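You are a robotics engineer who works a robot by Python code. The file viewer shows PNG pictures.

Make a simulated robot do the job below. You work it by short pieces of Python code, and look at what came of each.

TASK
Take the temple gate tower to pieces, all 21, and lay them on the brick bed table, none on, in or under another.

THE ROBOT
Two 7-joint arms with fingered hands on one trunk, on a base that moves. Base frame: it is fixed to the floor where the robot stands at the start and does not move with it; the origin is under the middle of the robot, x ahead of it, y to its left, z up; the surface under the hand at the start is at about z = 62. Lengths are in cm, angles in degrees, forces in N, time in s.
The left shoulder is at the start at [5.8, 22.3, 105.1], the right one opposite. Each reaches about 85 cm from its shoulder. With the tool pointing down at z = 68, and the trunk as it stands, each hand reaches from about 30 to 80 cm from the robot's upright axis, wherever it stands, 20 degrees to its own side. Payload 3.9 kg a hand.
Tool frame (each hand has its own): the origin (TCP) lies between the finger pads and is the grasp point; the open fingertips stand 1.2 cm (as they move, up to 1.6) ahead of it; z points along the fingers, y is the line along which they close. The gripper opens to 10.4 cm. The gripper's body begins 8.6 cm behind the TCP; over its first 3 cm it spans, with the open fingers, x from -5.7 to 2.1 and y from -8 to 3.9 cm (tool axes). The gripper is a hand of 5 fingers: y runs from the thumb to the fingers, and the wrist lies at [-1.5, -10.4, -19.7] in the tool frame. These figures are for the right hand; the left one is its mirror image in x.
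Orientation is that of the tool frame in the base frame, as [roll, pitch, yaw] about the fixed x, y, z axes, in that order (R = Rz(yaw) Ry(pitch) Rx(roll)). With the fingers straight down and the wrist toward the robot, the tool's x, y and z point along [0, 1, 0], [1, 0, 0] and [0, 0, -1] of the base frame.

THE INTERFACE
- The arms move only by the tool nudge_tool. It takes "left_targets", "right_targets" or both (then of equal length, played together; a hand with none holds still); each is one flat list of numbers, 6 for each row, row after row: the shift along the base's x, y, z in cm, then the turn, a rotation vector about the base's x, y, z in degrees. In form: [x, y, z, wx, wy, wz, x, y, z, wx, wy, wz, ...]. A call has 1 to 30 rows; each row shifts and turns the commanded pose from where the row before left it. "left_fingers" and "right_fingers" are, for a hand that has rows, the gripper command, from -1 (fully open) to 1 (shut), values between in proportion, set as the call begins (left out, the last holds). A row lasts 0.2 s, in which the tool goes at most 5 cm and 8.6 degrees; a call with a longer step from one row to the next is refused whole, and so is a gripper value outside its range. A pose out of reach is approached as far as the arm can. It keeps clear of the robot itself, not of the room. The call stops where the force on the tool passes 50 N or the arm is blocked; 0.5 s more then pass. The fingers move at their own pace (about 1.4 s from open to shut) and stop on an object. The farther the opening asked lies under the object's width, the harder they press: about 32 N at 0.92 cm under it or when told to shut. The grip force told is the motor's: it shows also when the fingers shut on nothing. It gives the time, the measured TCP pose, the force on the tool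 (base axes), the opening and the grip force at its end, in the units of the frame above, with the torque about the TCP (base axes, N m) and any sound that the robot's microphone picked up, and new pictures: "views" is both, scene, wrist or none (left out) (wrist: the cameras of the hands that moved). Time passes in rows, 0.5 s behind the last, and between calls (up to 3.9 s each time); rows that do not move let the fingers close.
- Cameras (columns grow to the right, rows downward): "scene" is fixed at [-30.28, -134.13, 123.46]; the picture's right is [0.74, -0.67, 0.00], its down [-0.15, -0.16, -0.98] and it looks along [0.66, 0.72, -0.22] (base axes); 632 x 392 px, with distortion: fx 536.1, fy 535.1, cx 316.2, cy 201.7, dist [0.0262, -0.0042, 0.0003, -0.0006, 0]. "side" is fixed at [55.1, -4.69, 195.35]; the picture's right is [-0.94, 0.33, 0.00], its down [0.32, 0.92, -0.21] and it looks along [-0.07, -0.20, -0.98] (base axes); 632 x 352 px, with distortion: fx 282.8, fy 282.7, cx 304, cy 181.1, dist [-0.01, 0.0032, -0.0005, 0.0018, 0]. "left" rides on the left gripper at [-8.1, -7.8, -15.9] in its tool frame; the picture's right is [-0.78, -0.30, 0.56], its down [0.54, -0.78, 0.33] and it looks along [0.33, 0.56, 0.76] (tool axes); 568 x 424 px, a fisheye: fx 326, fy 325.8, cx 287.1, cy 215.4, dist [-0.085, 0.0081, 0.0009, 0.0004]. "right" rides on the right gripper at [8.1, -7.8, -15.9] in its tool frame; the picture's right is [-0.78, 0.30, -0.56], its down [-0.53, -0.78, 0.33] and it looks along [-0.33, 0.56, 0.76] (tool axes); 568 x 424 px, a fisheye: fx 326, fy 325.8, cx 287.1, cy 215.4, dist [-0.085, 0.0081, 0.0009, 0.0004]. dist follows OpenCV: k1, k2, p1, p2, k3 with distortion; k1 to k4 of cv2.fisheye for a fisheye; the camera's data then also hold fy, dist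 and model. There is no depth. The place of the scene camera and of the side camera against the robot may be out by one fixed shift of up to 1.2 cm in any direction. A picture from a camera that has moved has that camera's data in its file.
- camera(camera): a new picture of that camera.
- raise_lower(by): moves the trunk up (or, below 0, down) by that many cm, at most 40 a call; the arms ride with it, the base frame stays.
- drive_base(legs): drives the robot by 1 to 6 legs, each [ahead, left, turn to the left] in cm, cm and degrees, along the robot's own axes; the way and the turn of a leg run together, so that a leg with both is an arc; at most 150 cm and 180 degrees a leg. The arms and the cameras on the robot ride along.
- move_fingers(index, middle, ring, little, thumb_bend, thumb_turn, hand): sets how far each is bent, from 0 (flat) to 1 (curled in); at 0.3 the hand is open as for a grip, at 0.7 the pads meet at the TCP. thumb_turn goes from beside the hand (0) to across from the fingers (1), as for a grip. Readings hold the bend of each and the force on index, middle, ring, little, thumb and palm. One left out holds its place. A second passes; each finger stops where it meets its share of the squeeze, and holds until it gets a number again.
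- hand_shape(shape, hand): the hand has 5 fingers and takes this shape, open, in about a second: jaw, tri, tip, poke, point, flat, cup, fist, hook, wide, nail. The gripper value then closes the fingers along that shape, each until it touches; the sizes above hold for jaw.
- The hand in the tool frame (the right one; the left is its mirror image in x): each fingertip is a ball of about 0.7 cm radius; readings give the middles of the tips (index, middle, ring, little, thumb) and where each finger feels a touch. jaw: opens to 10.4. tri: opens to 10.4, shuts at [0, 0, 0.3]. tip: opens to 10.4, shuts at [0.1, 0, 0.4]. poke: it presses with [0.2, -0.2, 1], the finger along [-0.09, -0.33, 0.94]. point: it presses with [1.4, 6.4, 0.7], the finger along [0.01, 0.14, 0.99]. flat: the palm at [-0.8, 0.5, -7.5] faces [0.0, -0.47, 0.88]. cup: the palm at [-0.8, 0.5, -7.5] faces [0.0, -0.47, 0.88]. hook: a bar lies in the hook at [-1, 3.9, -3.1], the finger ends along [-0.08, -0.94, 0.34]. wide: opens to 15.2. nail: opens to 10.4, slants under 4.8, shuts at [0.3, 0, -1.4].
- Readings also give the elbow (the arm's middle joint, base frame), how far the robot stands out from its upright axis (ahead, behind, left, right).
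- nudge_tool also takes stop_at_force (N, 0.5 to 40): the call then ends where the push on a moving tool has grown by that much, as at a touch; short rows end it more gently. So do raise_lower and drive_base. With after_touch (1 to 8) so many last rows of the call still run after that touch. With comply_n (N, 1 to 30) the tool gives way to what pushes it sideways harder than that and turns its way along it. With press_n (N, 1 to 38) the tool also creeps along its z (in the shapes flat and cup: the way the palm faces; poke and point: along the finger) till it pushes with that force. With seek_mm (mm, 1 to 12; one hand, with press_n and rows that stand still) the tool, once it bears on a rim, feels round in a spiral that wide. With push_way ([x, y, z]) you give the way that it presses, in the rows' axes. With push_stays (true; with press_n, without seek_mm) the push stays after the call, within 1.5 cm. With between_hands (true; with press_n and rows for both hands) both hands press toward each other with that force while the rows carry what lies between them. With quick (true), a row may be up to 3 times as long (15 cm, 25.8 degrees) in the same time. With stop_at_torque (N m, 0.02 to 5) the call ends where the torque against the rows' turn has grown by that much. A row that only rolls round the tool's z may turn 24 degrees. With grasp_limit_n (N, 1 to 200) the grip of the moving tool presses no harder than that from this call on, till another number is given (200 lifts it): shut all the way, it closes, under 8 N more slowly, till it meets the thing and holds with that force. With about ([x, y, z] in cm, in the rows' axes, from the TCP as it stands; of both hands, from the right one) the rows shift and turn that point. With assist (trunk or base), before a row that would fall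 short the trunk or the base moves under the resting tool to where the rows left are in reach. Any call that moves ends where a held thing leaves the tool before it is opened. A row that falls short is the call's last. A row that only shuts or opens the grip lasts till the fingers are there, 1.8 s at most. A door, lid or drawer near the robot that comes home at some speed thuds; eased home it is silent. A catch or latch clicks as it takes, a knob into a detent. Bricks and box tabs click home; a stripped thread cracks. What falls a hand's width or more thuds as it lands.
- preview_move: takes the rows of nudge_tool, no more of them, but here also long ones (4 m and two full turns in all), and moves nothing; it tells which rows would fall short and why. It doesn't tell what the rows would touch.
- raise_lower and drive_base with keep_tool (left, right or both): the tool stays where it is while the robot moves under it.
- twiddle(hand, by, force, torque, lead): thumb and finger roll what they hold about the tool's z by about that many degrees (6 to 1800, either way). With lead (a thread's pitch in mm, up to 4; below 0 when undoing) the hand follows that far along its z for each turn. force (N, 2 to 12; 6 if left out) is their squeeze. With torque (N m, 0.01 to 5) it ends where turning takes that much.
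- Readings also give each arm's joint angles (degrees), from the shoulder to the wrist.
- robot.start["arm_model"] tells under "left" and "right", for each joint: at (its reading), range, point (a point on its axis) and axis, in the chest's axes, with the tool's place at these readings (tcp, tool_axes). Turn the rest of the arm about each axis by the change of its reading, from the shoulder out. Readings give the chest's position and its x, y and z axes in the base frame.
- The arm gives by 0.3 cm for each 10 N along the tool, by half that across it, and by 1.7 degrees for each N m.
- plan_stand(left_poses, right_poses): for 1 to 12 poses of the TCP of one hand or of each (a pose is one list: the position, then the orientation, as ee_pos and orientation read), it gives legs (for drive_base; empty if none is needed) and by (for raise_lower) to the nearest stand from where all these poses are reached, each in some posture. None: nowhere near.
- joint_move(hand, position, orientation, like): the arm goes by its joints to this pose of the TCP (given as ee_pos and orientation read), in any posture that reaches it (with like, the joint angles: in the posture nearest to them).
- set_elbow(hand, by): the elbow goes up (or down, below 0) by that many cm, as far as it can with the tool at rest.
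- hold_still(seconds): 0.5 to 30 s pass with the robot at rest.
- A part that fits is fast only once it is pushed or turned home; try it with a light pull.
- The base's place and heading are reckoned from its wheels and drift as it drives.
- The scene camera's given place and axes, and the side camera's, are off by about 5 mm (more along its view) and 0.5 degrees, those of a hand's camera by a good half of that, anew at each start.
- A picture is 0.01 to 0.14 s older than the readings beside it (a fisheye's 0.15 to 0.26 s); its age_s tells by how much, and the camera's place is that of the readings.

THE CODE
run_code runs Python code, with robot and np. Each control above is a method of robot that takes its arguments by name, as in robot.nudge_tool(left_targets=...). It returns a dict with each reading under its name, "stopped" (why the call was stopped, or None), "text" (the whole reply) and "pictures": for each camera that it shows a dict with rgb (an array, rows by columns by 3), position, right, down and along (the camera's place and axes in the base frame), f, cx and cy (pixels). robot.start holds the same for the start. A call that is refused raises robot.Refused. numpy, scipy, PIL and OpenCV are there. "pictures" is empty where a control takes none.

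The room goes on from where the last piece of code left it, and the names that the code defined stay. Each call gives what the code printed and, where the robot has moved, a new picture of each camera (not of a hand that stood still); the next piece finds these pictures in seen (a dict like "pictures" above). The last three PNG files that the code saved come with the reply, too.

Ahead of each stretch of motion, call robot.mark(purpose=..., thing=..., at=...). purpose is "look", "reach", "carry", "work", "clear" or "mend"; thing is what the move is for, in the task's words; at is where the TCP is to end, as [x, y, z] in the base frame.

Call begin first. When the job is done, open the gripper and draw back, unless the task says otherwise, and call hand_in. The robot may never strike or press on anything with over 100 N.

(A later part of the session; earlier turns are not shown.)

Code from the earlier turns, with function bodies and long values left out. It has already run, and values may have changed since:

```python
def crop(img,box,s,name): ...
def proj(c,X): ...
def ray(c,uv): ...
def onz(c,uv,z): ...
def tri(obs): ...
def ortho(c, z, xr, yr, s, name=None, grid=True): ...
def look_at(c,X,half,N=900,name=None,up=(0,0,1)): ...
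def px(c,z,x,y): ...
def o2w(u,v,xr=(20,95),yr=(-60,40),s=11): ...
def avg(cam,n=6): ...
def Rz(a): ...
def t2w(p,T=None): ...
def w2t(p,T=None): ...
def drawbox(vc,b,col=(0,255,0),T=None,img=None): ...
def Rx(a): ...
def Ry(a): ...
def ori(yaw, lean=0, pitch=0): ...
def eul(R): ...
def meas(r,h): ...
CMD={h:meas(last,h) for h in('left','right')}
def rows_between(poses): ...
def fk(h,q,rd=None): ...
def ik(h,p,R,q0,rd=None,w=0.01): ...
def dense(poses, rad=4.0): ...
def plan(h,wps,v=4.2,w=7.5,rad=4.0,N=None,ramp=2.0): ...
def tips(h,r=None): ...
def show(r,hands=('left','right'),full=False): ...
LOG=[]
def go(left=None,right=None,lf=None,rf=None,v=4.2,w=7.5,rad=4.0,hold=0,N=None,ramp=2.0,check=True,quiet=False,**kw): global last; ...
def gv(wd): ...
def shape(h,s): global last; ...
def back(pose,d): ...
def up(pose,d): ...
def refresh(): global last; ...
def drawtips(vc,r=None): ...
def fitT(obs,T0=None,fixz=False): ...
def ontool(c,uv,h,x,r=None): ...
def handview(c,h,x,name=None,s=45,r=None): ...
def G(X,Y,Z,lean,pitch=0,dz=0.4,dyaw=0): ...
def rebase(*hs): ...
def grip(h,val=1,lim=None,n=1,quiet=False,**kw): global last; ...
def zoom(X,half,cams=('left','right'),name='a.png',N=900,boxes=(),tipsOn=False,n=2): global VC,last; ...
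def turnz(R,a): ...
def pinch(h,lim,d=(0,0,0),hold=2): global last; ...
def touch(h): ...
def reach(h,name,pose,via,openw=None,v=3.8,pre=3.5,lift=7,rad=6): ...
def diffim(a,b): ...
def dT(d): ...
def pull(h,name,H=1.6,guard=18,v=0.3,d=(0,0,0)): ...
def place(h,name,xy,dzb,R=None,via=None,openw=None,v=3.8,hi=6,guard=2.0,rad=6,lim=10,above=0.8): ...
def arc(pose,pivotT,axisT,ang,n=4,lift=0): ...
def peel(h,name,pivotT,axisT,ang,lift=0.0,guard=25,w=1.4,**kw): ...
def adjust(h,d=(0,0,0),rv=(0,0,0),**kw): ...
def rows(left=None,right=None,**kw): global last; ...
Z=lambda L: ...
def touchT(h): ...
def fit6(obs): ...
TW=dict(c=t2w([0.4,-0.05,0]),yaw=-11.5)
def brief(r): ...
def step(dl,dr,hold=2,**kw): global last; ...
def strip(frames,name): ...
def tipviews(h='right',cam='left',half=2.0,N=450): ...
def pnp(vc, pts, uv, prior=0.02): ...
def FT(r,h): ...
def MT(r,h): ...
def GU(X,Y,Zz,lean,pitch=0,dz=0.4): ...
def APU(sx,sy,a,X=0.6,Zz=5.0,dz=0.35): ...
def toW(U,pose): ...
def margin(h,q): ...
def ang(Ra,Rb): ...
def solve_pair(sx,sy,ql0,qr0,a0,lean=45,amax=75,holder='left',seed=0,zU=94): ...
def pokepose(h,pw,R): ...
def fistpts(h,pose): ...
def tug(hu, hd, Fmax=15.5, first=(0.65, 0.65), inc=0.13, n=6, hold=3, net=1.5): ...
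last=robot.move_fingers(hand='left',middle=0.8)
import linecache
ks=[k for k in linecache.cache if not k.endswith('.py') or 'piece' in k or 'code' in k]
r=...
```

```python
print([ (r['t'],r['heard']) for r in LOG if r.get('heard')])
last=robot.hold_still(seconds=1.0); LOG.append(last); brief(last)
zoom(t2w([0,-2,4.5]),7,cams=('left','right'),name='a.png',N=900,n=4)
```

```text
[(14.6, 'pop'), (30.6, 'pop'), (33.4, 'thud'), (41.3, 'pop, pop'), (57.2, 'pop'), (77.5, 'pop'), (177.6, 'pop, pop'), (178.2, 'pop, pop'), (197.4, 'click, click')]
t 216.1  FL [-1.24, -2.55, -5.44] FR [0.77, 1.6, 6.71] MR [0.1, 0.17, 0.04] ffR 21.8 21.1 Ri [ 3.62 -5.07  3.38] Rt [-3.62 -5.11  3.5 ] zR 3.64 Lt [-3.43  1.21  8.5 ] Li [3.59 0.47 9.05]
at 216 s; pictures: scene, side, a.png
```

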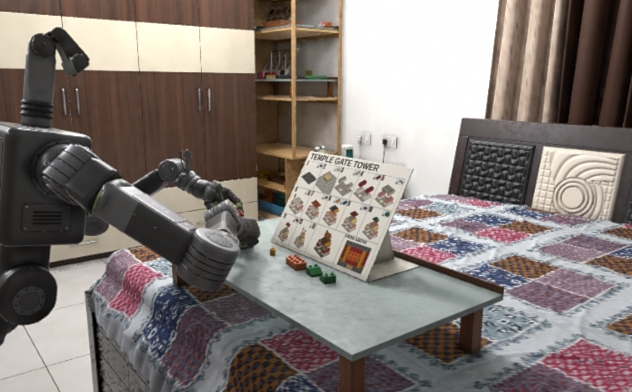

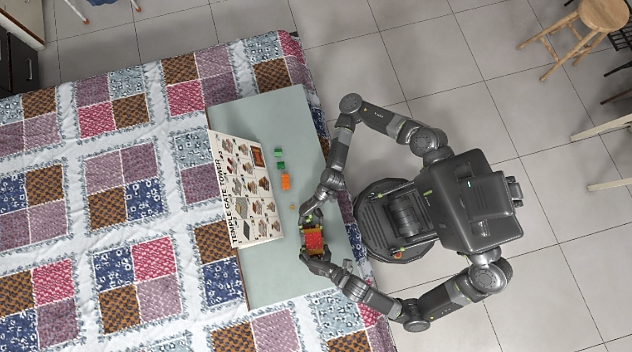

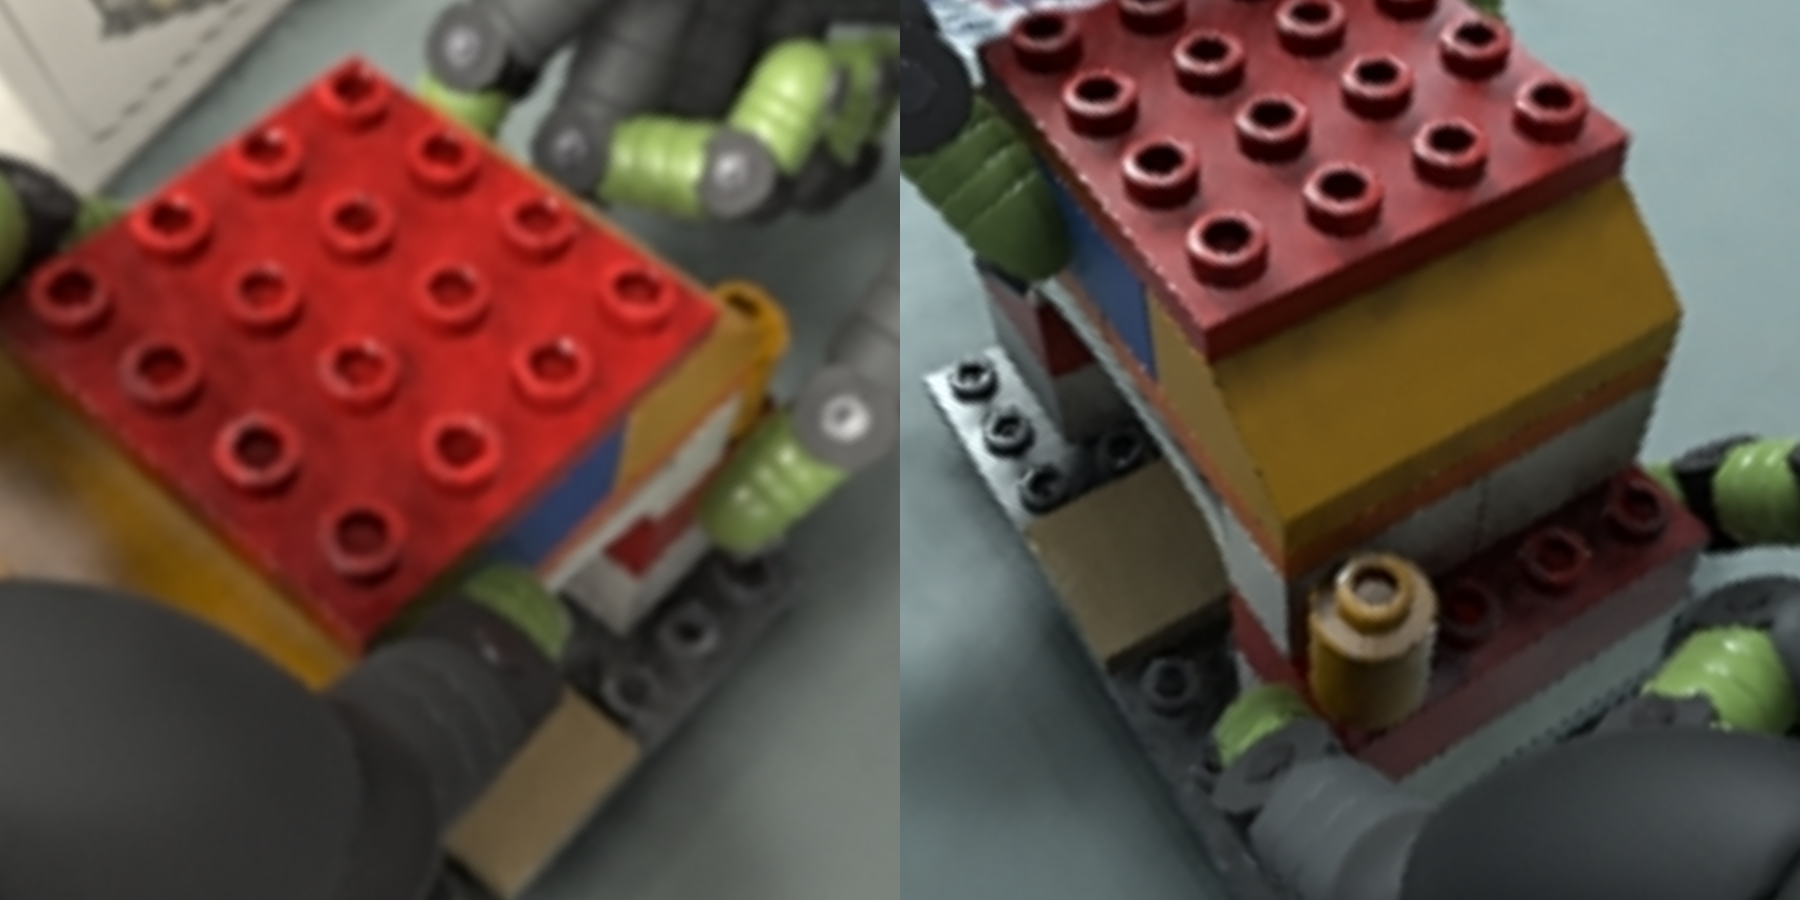

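```python
r=rows(right=[[0,0,-0.25]]+[[0,0,0]]*2,right_fingers=1,grasp_limit_n=200)
for k in range(5):
    Fl=FT(last,'left'); Fr=FT(last,'right')
    r=step((0,-0.03,0.17,-0.4,0,0),(0,0,-0.1 if Fr[2]<15 else 0),hold=3); print('   ',FT(r,'left').round(1),MT(r,'left').round(),FT(r,'right').round(1),MT(r,'right').round())
    if r.get('heard') or r['stopped'] or np.linalg.norm(FT(r,'left'))>15: break
```

```text
L p [52.75 -3.01 84.92] T [-0.29  1.32  8.67] err [-0.33 -0.22 -0.3 ] [ 0.4 -0.1 -0. ] F [0.9, -3.2, -7.0] M [0.07, 0.07, -0.07] w 5.06 g 32.7 ff [17.3, 16.1, 0.1, 0.0, 31.7, 0.0]
   tipsT [[3.64, 0.52, 8.99], [3.8, 1.64, 7.7], [-0.81, 7.88, 11.22], [-0.71, 9.07, 10.8], [-3.39, 1.24, 8.45]] q [49.4, 21.3, -36.6, 106.3, 51.7, -65.0, 55.2]
R p [51.73 -9.46 79.85] T [-0.12 -5.2   3.6 ] err [0.   0.11 0.6 ] [ 0.3 -0.4  0.7] F [-0.6, 0.8, 11.9] M [0.06, 0.09, 0.19] w 5.21 g 31.4 ff [30.7, 0.0, 0.0, 0.0, 31.8, 0.0]
   tipsT [[3.56, -5.02, 3.09], [-0.37, -10.4, 6.47], [-0.42, -12.0, 5.52], [-0.66, -13.18, 5.0], [-3.49, -4.92, 3.51]] q [51.3, 54.7, -59.7, 118.8, -147.9, 36.5, -80.7]
   touchT [[3.32, -5.01, 3.26], None, None, None, [-3.04, -5.0, 3.41]] t 216.8
   touchT [[3.43, 0.55, 8.94], [3.36, 1.71, 7.62], None, None, [-2.9, 1.15, 8.37]] t 216.8
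[0.36, -2.61, -6.51] [-0.34, 1.48, 11.31]
t 217.7  FL [0.08, -3.01, -7.82] FR [-0.52, 0.75, 13.05] MR [0.08, 0.21, 0.14] ffR 29.6 30.2 Ri [ 3.58 -5.    3.26] Rt [-3.54 -4.98  3.44] zR 3.56 Lt [-3.28  1.23  8.66] Li [3.74 0.48 9.21] 
    [ 0.6 -2.9 -7.8] [11.  6. -2.] [-0.6  0.6 13. ] [ 4. 22. 14.]
t 218.7  FL [-0.83, -3.92, -9.09] FR [0.27, 2.18, 12.79] MR [0.09, 0.25, 0.09] ffR 29.8 30.4 Ri [ 3.51 -4.93  3.21] Rt [-3.58 -5.02  3.32] zR 3.52 Lt [-3.36  1.21  8.76] Li [3.66 0.45 9.29] 
    [-0.1 -4.  -9.1] [9. 4. 4.] [-0.1  2.2 12.8] [ 4. 26.  9.]
t 219.6  FL [-0.33, -4.57, -9.83] FR [-0.61, 2.66, 14.55] MR [0.11, 0.26, 0.09] ffR 29.6 30.4 Ri [ 3.53 -4.87  3.18] Rt [-3.57 -4.93  3.43] zR 3.5 Lt [-3.36  1.25  8.89] Li [3.67 0.56 9.41] 
    [ 0.5 -4.6 -9.8] [12.  1.  0.] [-1.1  2.5 14.6] [ 6. 28.  9.]
t 220.5  FL [-0.75, -4.39, -10.25] FR [-0.44, 2.84, 16.36] MR [0.11, 0.15, 0.05] ffR 29.4 30.6 Ri [ 3.62 -4.85  3.2 ] Rt [-3.48 -4.9   3.43] zR 3.51 Lt [-3.26  1.08  9.17] Li [3.77 0.38 9.72] 
    [  0.1  -4.5 -10.2] [15.  8.  0.] [-1.   2.7 16.4] [ 8. 17.  5.]
t 221.4  FL [-0.27, -5.3, -11.65] FR [-0.03, 3.14, 15.82] MR [0.11, 0.24, 0.06] ffR 29.4 30.5 Ri [ 3.6  -4.74  3.28] Rt [-3.46 -4.97  3.32] zR 3.51 Lt [-3.36  1.05  9.19] Li [3.67 0.35 9.74] 
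    [  0.7  -5.3 -11.6] [16.  3.  6.] [-0.6  3.1 15.8] [ 6. 26.  6.]
at 221 s; pictures: scene, right, left, side
```

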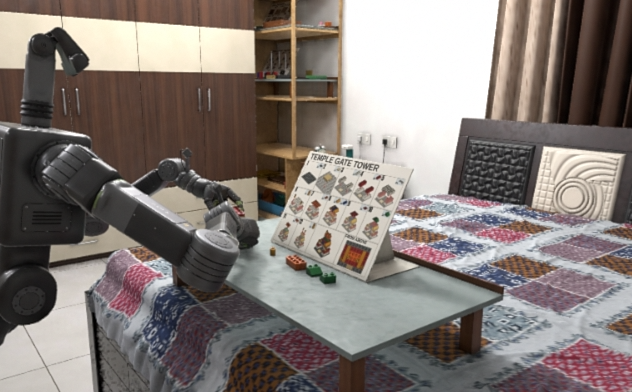

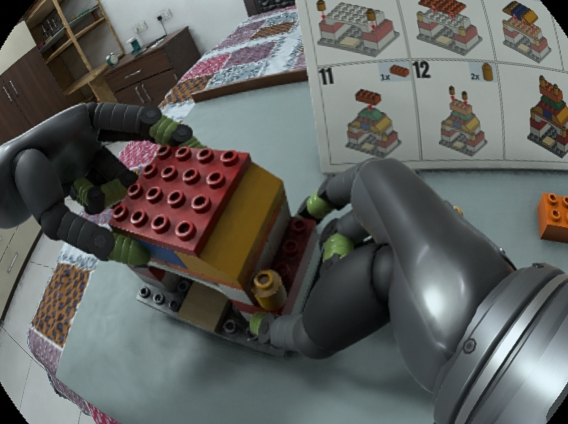

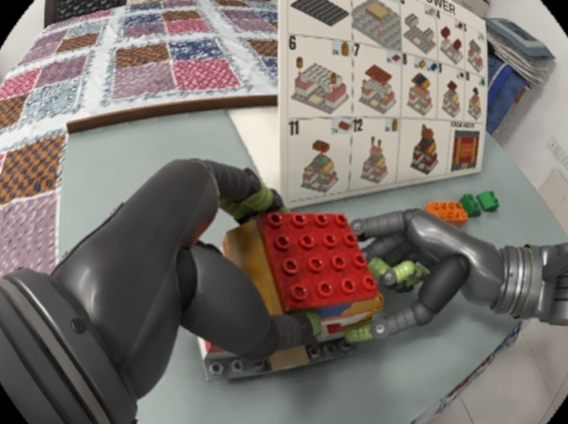

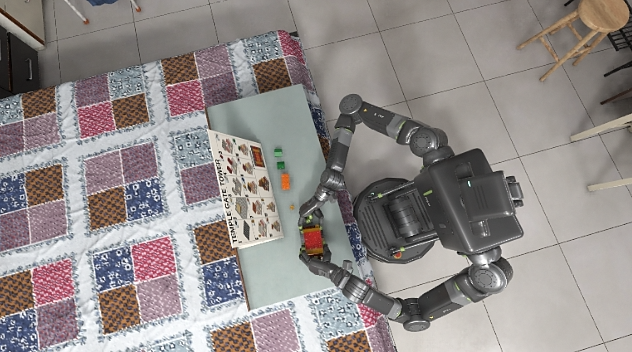

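```python
print(touchT('left'),touchT('right'),last['right_finger forces'],last['left_finger forces'],last['left_orientation'],last['left_fingertips'])
zoom(t2w([0,-1,5]),8,cams=('left','right'),name='a.png',N=900,n=4,boxes=('rplate','rR','tile'),tipsOn=True)
```

```text
[array([3.31, 0.26, 9.77]), array([3.47, 1.5 , 8.36]), None, None, array([-2.95,  0.98,  9.09])] [array([ 3.29, -4.8 ,  3.18]), None, None, None, array([-3.07, -4.89,  3.34])] [29.4, 0.0, 0.0, 0.0, 30.5, 0.0] [16.6, 15.0, 0.1, 0.0, 30.7, 0.0] [-179.8, 49.4, 79.7] [[-0.78, 3.93, 0.38], [0.99, 4.16, 0.39], [2.54, -0.52, -6.56], [3.65, -0.42, -7.16], [0.1, -3.1, 0.21]]
at 221 s; pictures: a.png
```

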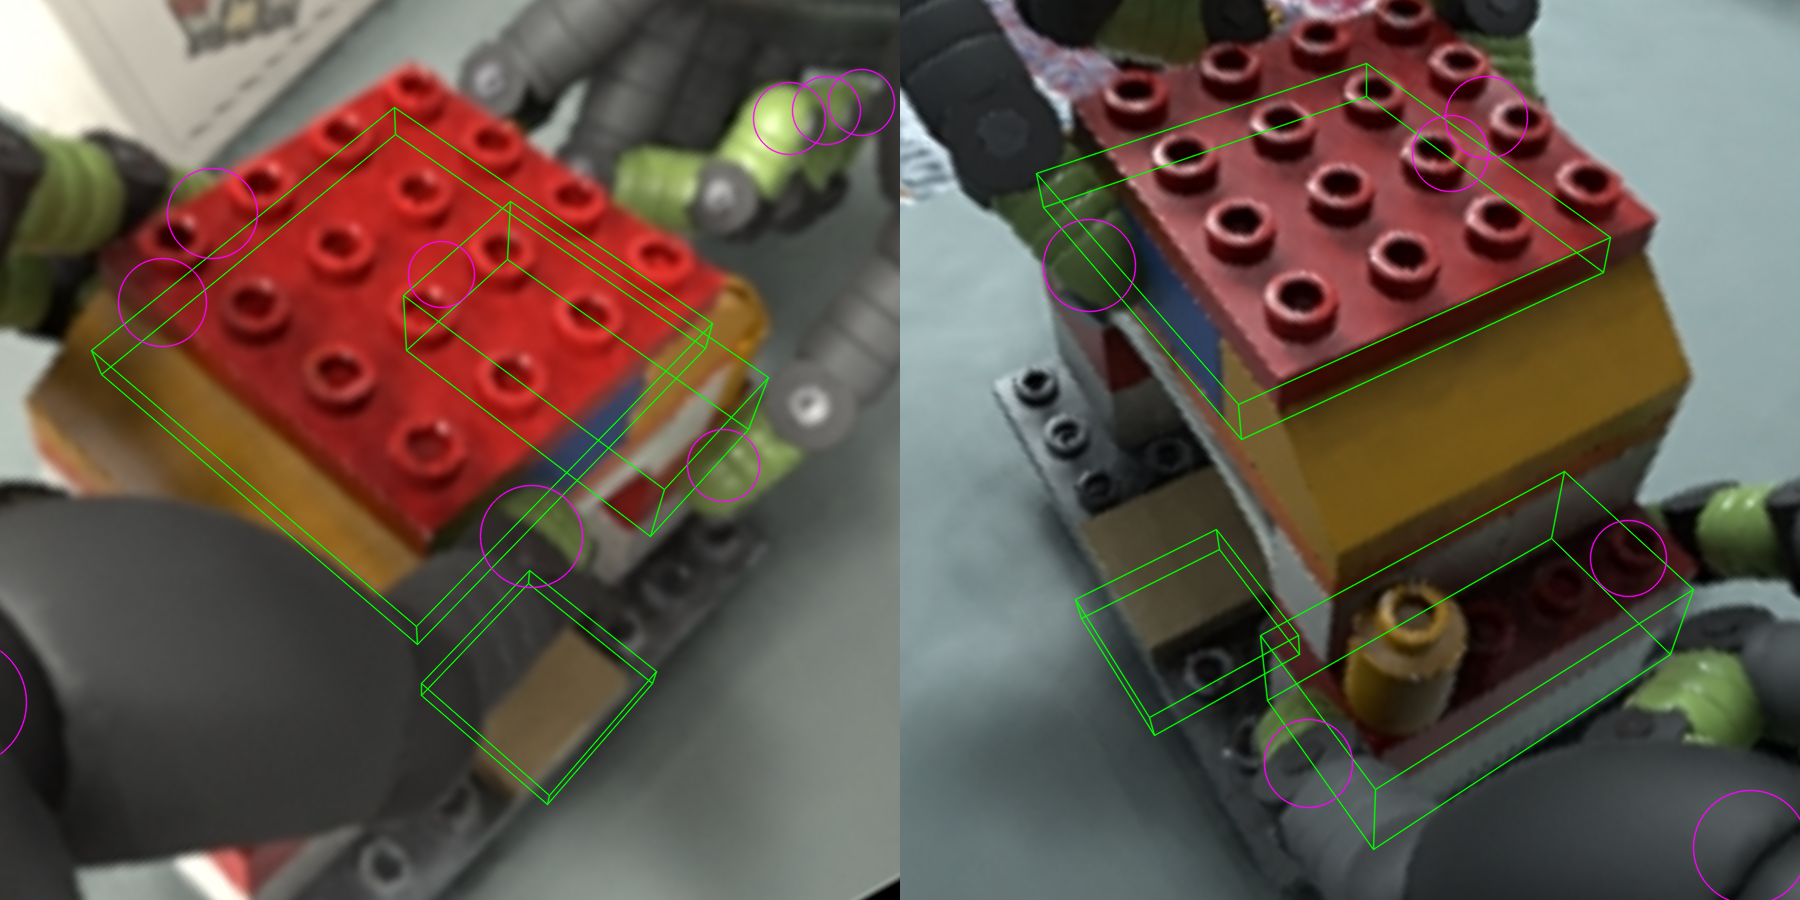

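```python
for k in range(4):
    r=step((-0.15,0.15,0.05,0,-0.2,0),(0,0,0),hold=3); print('   ',FT(r,'left').round(1),MT(r,'left').round(),FT(r,'right').round(1),MT(r,'right').round())
    if r.get('heard') or r['stopped'] or np.linalg.norm(FT(r,'left'))>17: break
```

```text
t 222.3  FL [0.8, -6.83, -11.86] FR [-0.3, 4.86, 16.1] MR [0.12, 0.17, 0.1] ffR 29.2 30.5 Ri [ 3.5  -4.65  3.36] Rt [-3.57 -4.89  3.38] zR 3.58 Lt [-3.27  1.13  9.1 ] Li [3.76 0.45 9.65] 
    [  2.   -6.6 -11.9] [15. -4. 11.] [-1.2  4.7 16.1] [ 9. 19. 10.]
t 223.2  FL [1.09, -9.0, -13.32] FR [-1.12, 7.73, 16.12] MR [0.11, 0.14, 0.03] ffR 28.6 30.9 Ri [ 3.51 -4.42  3.26] Rt [-3.68 -4.59  3.32] zR 3.49 Lt [-3.62  1.41  9.22] Li [3.41 0.74 9.79] 
    [  2.7  -8.7 -13.3] [ 14. -12.  18.] [-2.5  7.4 16.1] [ 8. 16.  3.]
t 224.1  FL [2.09, -8.3, -12.42] FR [-1.74, 7.72, 12.46] MR [0.0, -0.09, 0.14] ffR 26.3 29.3 Ri [ 3.34 -4.52  3.08] Rt [-3.83 -4.4   3.47] zR 3.24 Lt [-3.63  1.5   9.29] Li [3.53 0.74 9.92] 
    [  3.6  -7.8 -12.4] [13. -2.  9.] [-3.1  7.3 12.5] [ 2. -9. 14.]
t 225.0  FL [2.66, -8.23, -11.7] FR [-2.59, 8.18, 11.45] MR [0.08, -0.04, 0.08] ffR 26.6 30.1 Ri [ 3.32 -4.45  3.14] Rt [-3.85 -4.34  3.52] zR 3.29 Lt [-3.87  1.61  9.34] Li [3.29 0.88 9.99] 
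    [  4.1  -7.6 -11.7] [13. -2. 17.] [-4.   7.6 11.4] [ 9. -2.  8.]
at 225 s; pictures: scene, left, side
```

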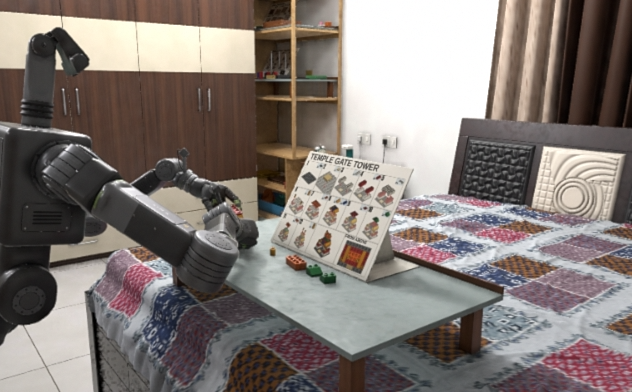

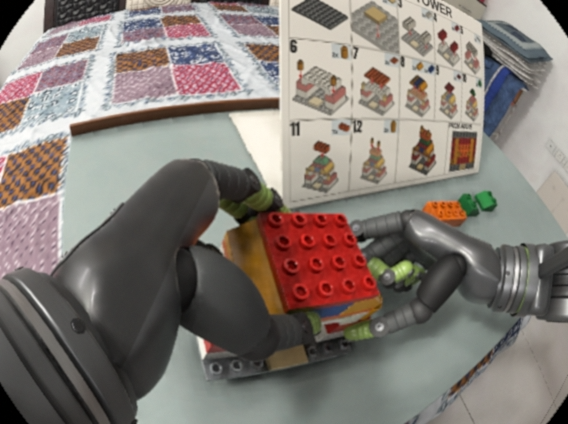

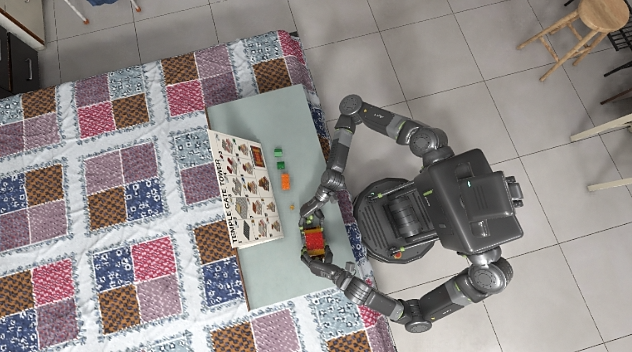

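```python
r=step((0.6,-0.45,-1.7,2.0,0.8,0),(0,0,0.3),hold=2); print('   ',FT(r,'left').round(1),MT(r,'left').round(),FT(r,'right').round(1),MT(r,'right').round())
print(touchT('left'),touchT('right'))
zoom(t2w([0,-1,5]),8,cams=('left','right'),name='a.png',N=900,n=4,boxes=('rplate','rR','tile'),tipsOn=True)
```

```text
t 226.1  FL [-3.52, 3.06, 0.67] FR [3.27, -2.49, 2.39] MR [0.08, 0.55, -0.65] ffR 31.3 26.2 Ri [ 3.82 -4.51  3.39] Rt [-3.16 -5.49  2.36] zR 2.65 Lt [-3.43  1.39  8.49] Li [3.75 0.91 8.97] 
    [-4.   2.4  0.7] [  3. -15.  27.] [ 3.7 -1.9  2.4] [ -2.  56. -65.]
[array([3.4 , 0.88, 9.  ]), array([3.35, 2.11, 7.75]), None, None, array([-3.05,  1.36,  8.46])] [array([ 3.38, -4.56,  3.37]), None, None, None, array([-2.89, -5.51,  2.46])]
at 226 s; pictures: scene, right, left, side, a.png
```

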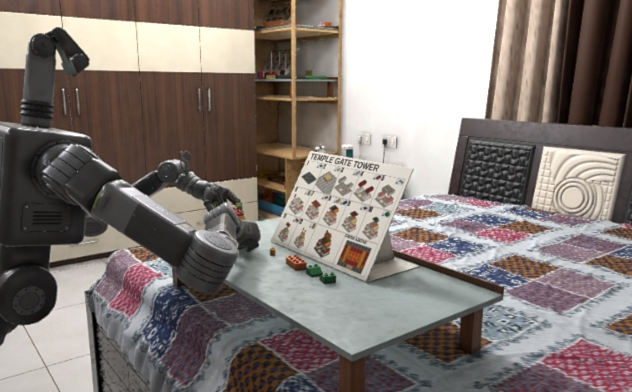

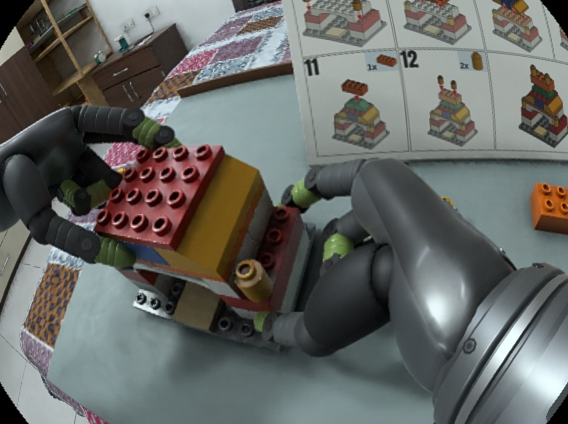

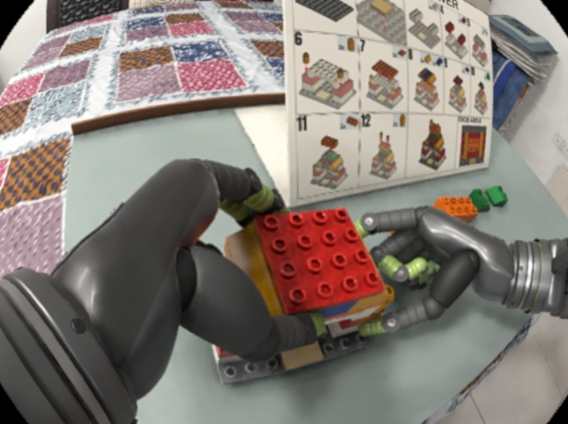

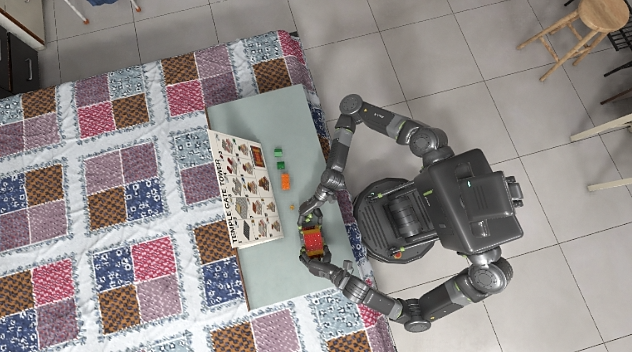

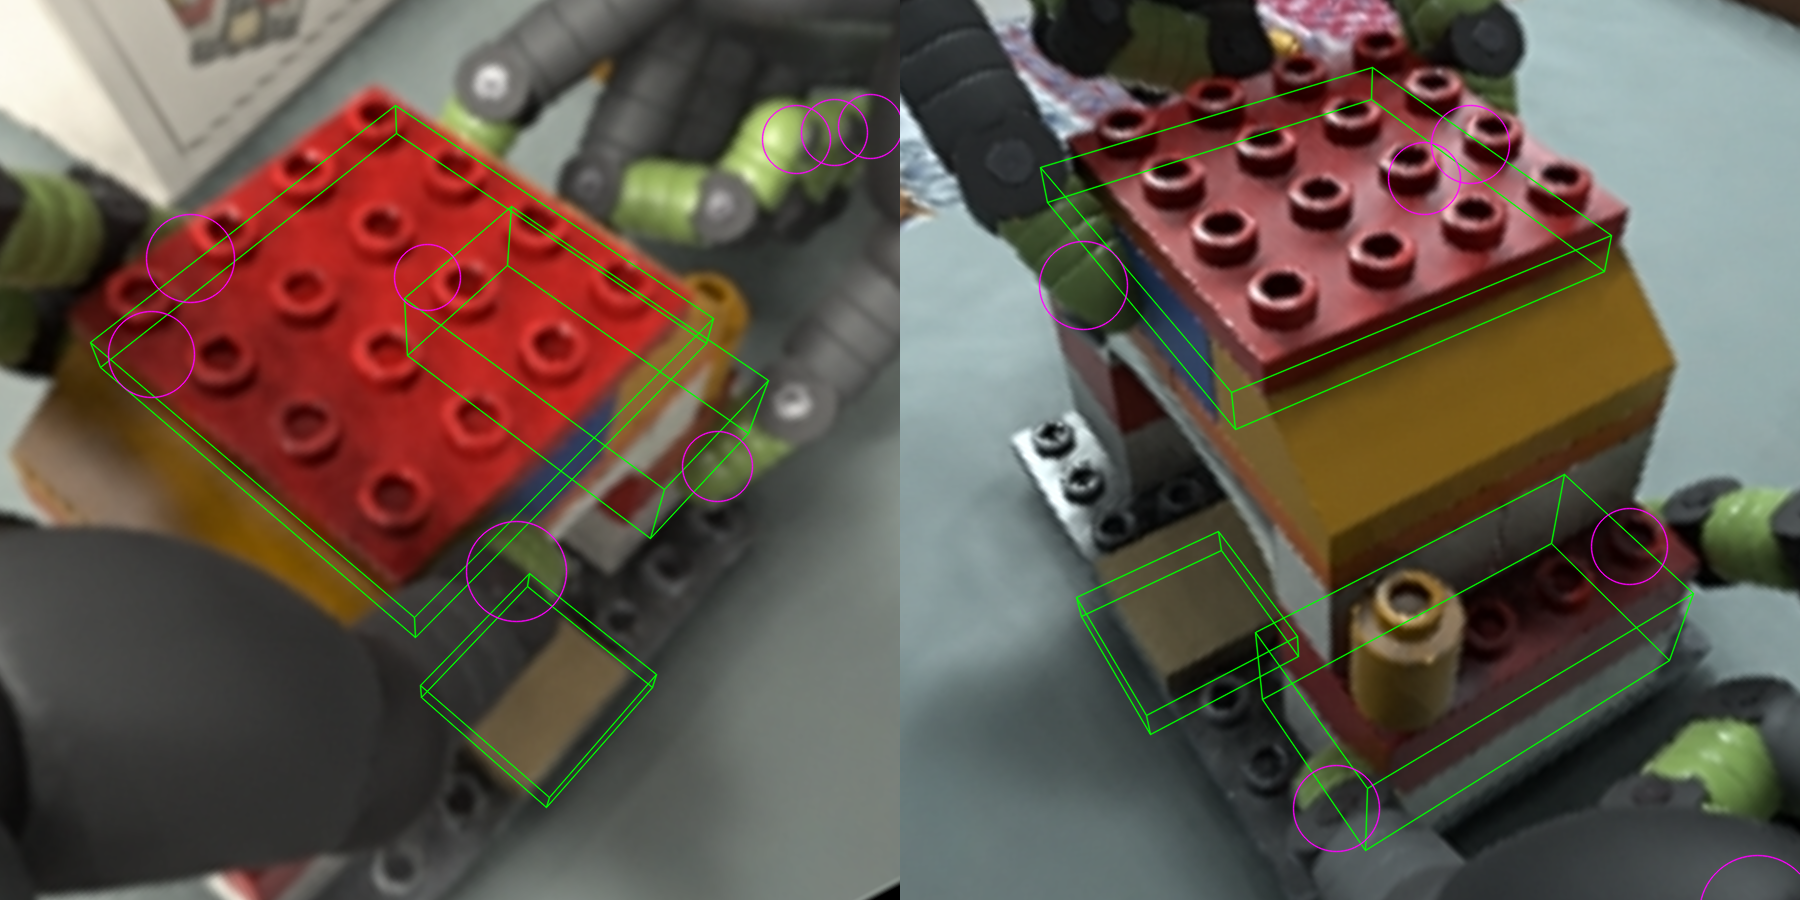

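```python
print(last['right_fingertips'])
r=step((0,0,-0.15),(0,0,0.0),hold=1,right_fingers=gv(7.6))
rebase('right')
r=go(right=[G(0.1,-4.7,3.45,-52)],left=[up(CMD['left'],-0.25)],v=0.6,ramp=0.7,hold=1,quiet=True)
print(FT(r,'left'),w2t(tips('left'))[[0,1,4]],w2t(tips('right'))[[0,4]])
r=grip('right',1,lim=200,n=3); print(touchT('right'),FT(r,'left'),MT(r,'left'),FT(r,'right'),MT(r,'right'))
```

```text
[[1.4, 3.91, 0.47], [-0.89, -0.3, -5.87], [-2.62, -0.38, -6.55], [-3.75, -0.63, -7.17], [-0.2, -3.02, 0.3]]
t 228.0  FL None FR None MR [-0.01, 0.01, 0.03] ffR 0.0 0.1 Ri [ 4.47 -5.08  2.83] Rt [-4.13 -5.45  2.55] zR 2.66 Lt [-3.39  1.25  7.97] Li [3.86 0.69 8.48] 
[ 1.11 -0.51  3.8 ] [[ 3.86  0.56  8.5 ]
 [ 3.67  1.73  7.2 ]
 [-3.43  1.2   7.95]] [[ 4.44 -4.28  3.82]
 [-4.66 -4.63  3.77]]
R p [51.79 -8.94 80.32] T [-0.15 -4.68  4.07] err [-0.19  0.37  0.37] [-0.1 -1.5  1.6] F [-1.2, 1.9, 0.9] M [0.02, -0.07, 0.12] w 4.93 g 32.1 ff [29.8, 0.0, 0.0, 0.0, 31.9, 0.1]
   tipsT [[3.53, -4.39, 3.72], [-0.46, -9.61, 6.87], [-0.74, -11.16, 5.97], [-0.77, -12.31, 5.31], [-3.57, -4.58, 3.81]] q [51.8, 53.9, -59.8, 118.6, -148.1, 36.6, -81.8]
[array([ 3.33, -4.4 ,  3.8 ]), None, None, None, array([-3.13, -4.52,  3.69])] [ 0.77 -0.65  4.2 ] [-2.08  5.72  1.  ] [-0.42  0.58  0.65] [ 3.24 -6.52 12.  ]
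at 231 s; pictures: scene, right, left, side
```

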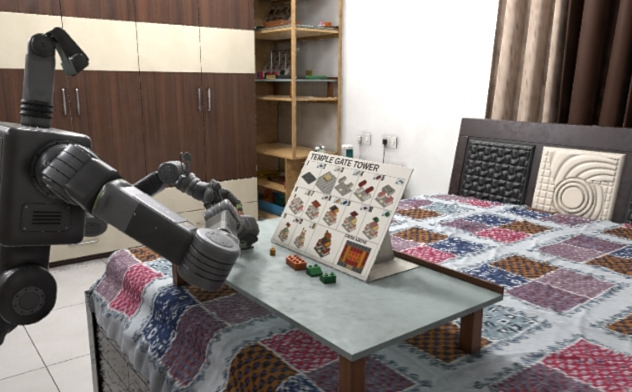

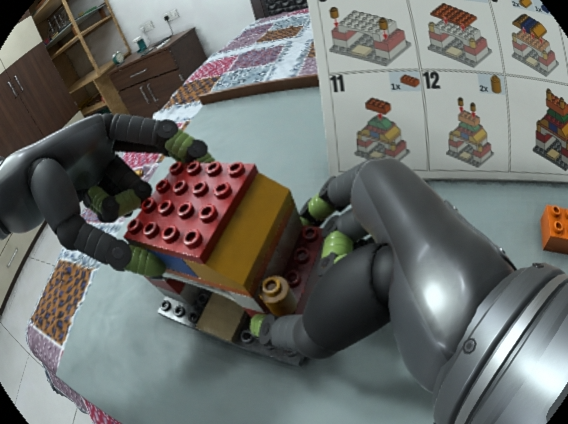

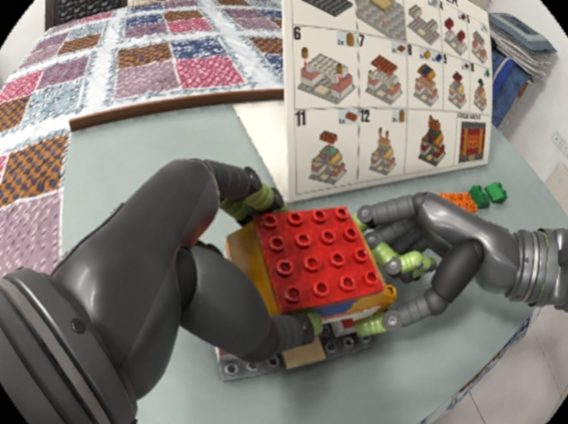

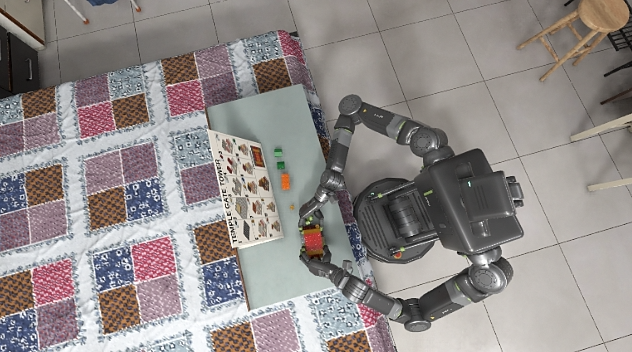

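```python
robot.mark(purpose='work',thing='arches with the roof (off the pillars)',at=(CMD['left'][0]+[0,0,2]).tolist())
r=step((-0.1,0,0.4,0,-1.5,0),(0,0,-0.55),hold=2); print('   ',FT(r,'left').round(1),MT(r,'left').round(),FT(r,'right').round(1),MT(r,'right').round())
for k in range(3):
    if r.get('heard') or r['stopped'] or abs(MT(r,'left')[1])>48: break
    r=step((-0.07,0,0.08,0,-1.0,0),(0,0,-0.1 if FT(r,'right')[2]<13 else 0),hold=3); print('   ',FT(r,'left').round(1),MT(r,'left').round(),FT(r,'right').round(1),MT(r,'right').round(),r['left_fingertips'][0],r['left_fingertips'][4])
```

```text
t 232.0  FL [2.49, 1.92, 0.65] FR [-4.22, -1.66, 5.26] MR [0.07, 0.19, -0.03] ffR 28.6 32.1 Ri [ 3.7  -4.23  3.92] Rt [-3.46 -4.55  3.73] zR 3.79 Lt [-3.38  1.5   8.03] Li [3.81 0.92 8.78] 
    [2.1 2.3 0.6] [-1. 18. 15.] [-3.8 -2.4  5.3] [ 3. 20. -3.]
t 233.0  FL [2.33, 1.84, -0.92] FR [-4.66, -1.83, 6.62] MR [0.04, 0.1, -0.07] ffR 28.2 32.5 Ri [ 3.67 -4.17  3.99] Rt [-3.44 -4.55  3.74] zR 3.81 Lt [-3.42  1.53  8.03] Li [3.75 0.93 8.87] 
    [ 2.   2.2 -0.9] [-4. 21. 22.] [-4.2 -2.6  6.6] [ 2. 11. -7.] [-0.84, 4.01, 0.34] [0.01, -3.19, 0.26]
t 233.9  FL [2.61, 2.48, -2.02] FR [-5.32, -3.61, 8.79] MR [0.02, 0.03, -0.04] ffR 28.6 32.5 Ri [ 3.69 -4.06  3.94] Rt [-3.43 -4.42  3.67] zR 3.75 Lt [-3.51  1.58  8.07] Li [3.66 0.97 9.  ] 
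    [ 2.1  2.9 -2. ] [-2. 30. 24.] [-4.6 -4.5  8.8] [ 1.  3. -4.] [-0.84, 4.01, 0.34] [0.01, -3.19, 0.26]
t 235.0  FL [3.83, 2.1, -2.03] FR [-5.56, -2.5, 10.21] MR [0.04, -0.03, 0.0] ffR 28.2 32.7 Ri [ 3.8  -4.06  3.94] Rt [-3.46 -4.45  3.67] zR 3.68 Lt [-3.44  1.46  7.84] Li [3.8  0.86 8.89] 
    [ 3.4  2.8 -2. ] [-6. 37. 30.] [-5.  -3.5 10.2] [ 4. -2.  0.] [-0.85, 4.1, 0.38] [0.01, -3.19, 0.26]
at 235 s; pictures: scene, right, left, side
```

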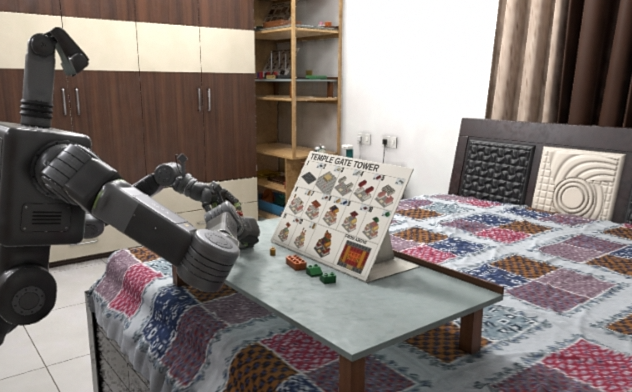

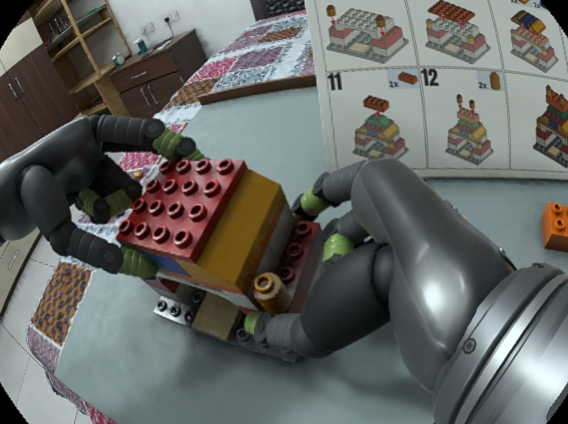

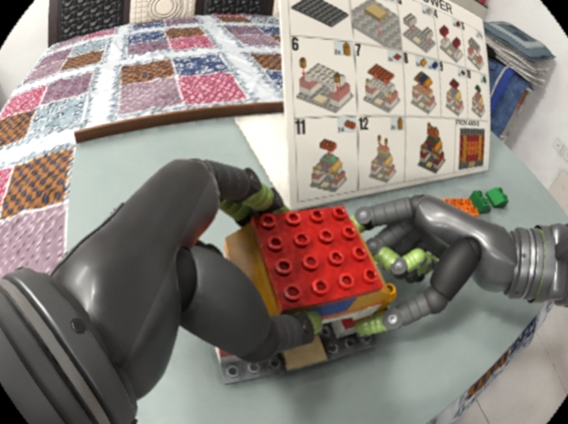

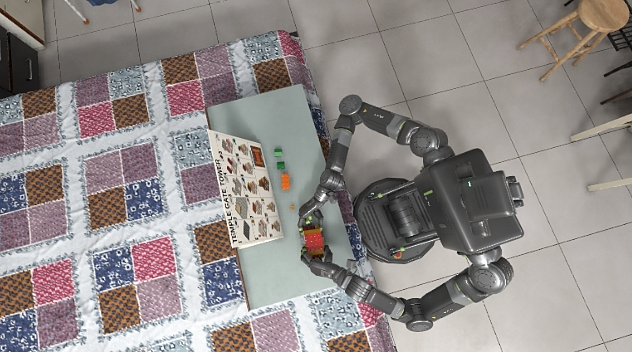

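```python
for k in range(4):
    r=step((-0.12,0.06,0.2,0,-0.5,0),(0,0,-0.12 if FT(r,'right')[2]<13.5 else 0),hold=3); Fl=FT(r,'left'); Ml=MT(r,'left')
    Ms=Ml[1]+Fl[0]*3.75-(Fl[2]+0.7)*3.2
    print('   ',Fl.round(1),Ml.round(),FT(r,'right').round(1),MT(r,'right').round(),'seam M',round(Ms),r['right_fingertips'][0])
    if r.get('heard') or r['stopped'] or Ms>85: break
```

```text
t 235.9 pop FL [4.77, -0.1, -4.37] FR [-6.29, -2.28, 11.78] MR [0.04, -0.13, 0.11] ffR 27.3 32.5 Ri [ 3.73 -4.14  3.86] Rt [-3.38 -4.44  3.63] zR 3.57 Lt [-3.6   1.53  8.16] Li [3.64 0.95 9.22] 
    [ 4.7  0.8 -4.4] [-1. 39. 27.] [-5.8 -3.4 11.8] [  6. -12.  11.] seam M 69 [0.52, 3.61, 0.39]
at 236 s; pictures: scene, side
```

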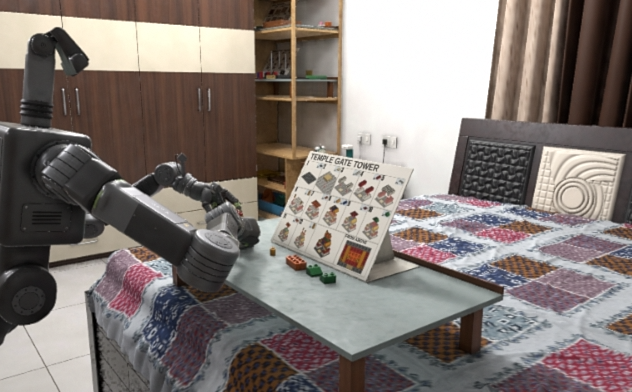

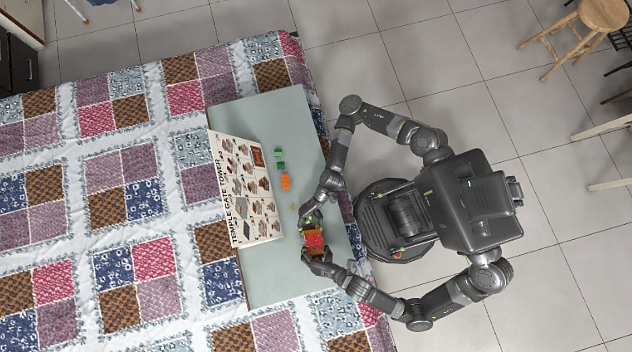

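```python
last=robot.hold_still(seconds=1.0); LOG.append(last); brief(last); print(FT(last,'left'),MT(last,'left'),last['left_wrist_force'])
zoom(t2w([0,-1,5]),8,cams=('left','right'),name='a.png',N=900,n=4)
```

```text
t 236.9  FL [4.43, -0.18, -4.52] FR [-5.97, -1.81, 12.21] MR [0.06, -0.12, 0.13] ffR 27.1 32.3 Ri [ 3.74 -4.13  3.86] Rt [-3.37 -4.43  3.63] zR 3.57 Lt [-3.6   1.53  8.17] Li [3.64 0.95 9.23] 
[ 4.39  0.63 -4.52] [-1.64 36.31 26.  ] [4.9, -0.3, -5.0]
at 237 s; pictures: scene, side, a.png
```

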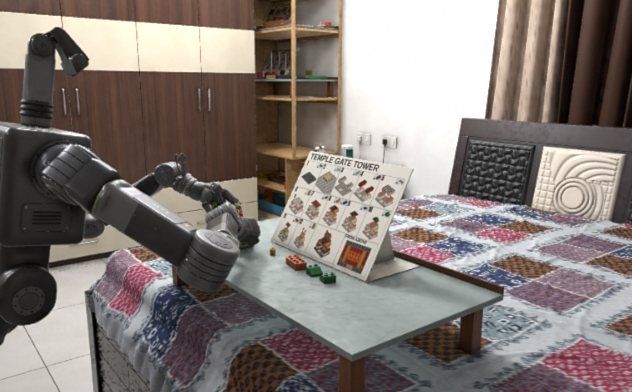

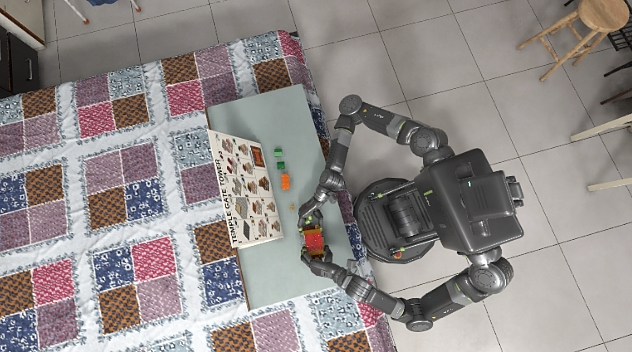

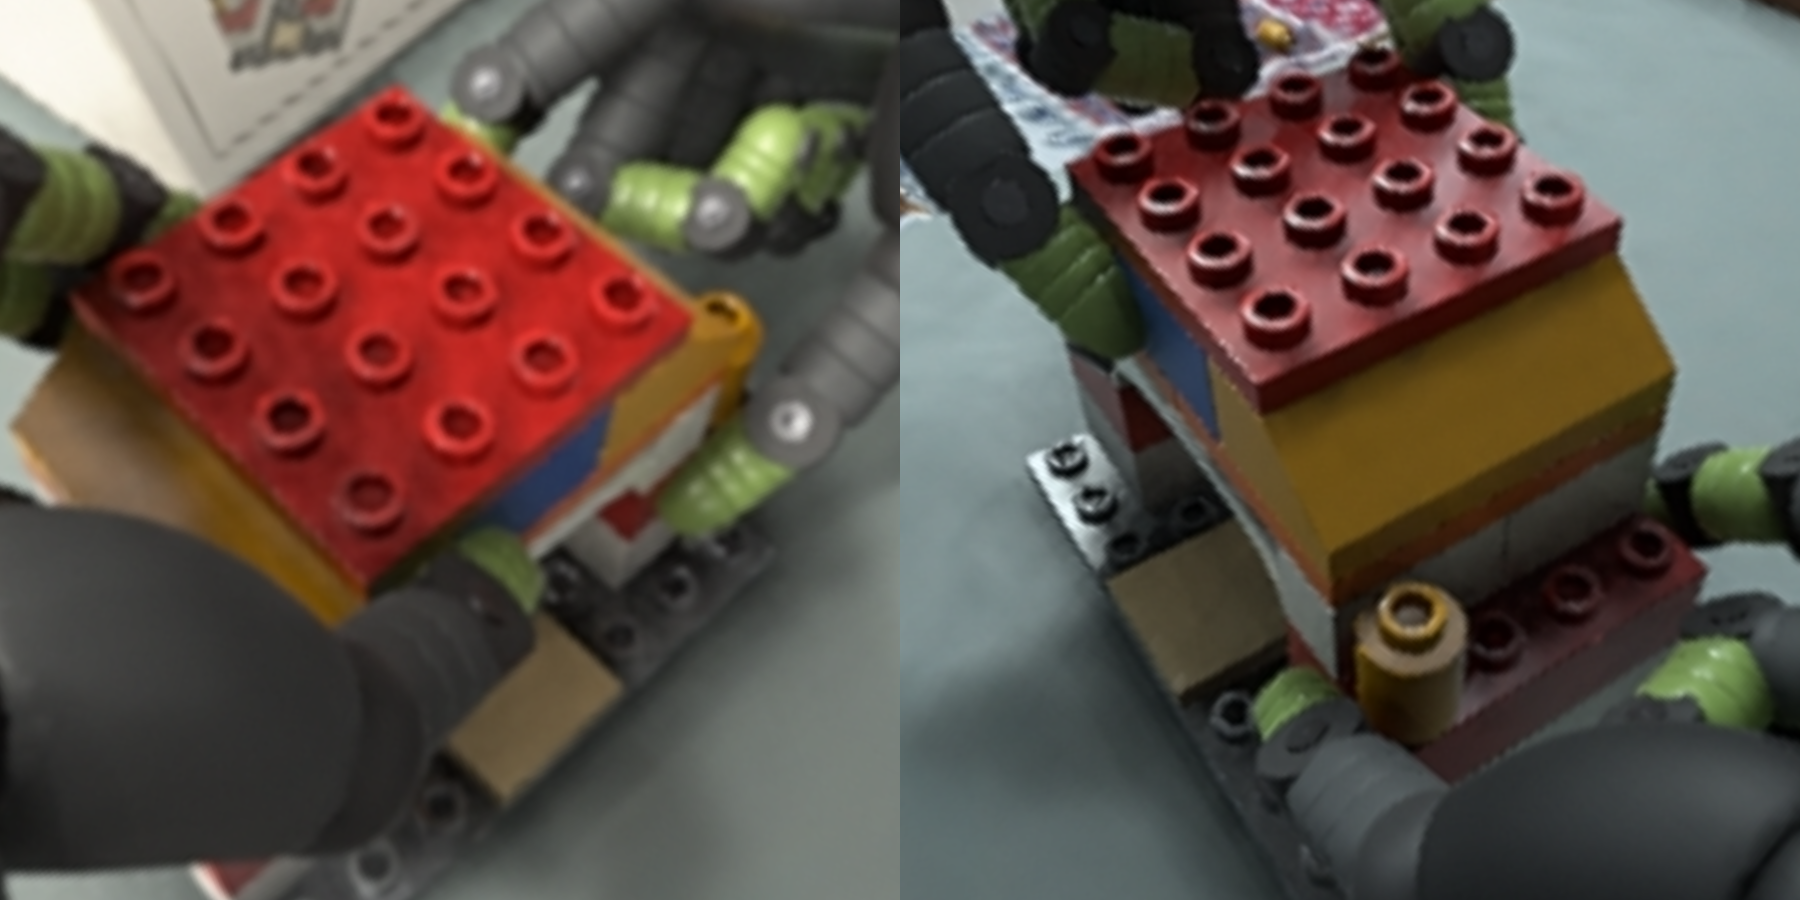

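```python
r=step((0.35,0,0.1,0,4.5,0),(0,0,0),hold=3); print('   ',FT(r,'left').round(1),MT(r,'left').round(),FT(r,'right').round(1),MT(r,'right').round())
for k in range(3):
    if r.get('heard') or r['stopped'] or FT(r,'left')[2]<-8.5: break
    r=step((0,0.03,0.2),(0,0,0),hold=4); print('   ',FT(r,'left').round(1),MT(r,'left').round(),FT(r,'right').round(1),MT(r,'right').round())
```

```text
t 237.8 pop FL [3.31, -1.35, -5.31] FR [-3.51, -0.6, 9.77] MR [0.06, -0.04, 0.04] ffR 28.6 31.2 Ri [ 3.83 -4.07  3.65] Rt [-3.31 -4.23  3.6 ] zR 3.4 Lt [-3.08  1.51  8.23] Li [3.99 0.74 8.9 ] 
    [ 3.5 -0.7 -5.3] [-1. 15. 27.] [-3.3 -1.2  9.8] [ 7. -3.  4.]
at 238 s; pictures: scene, left, side
```

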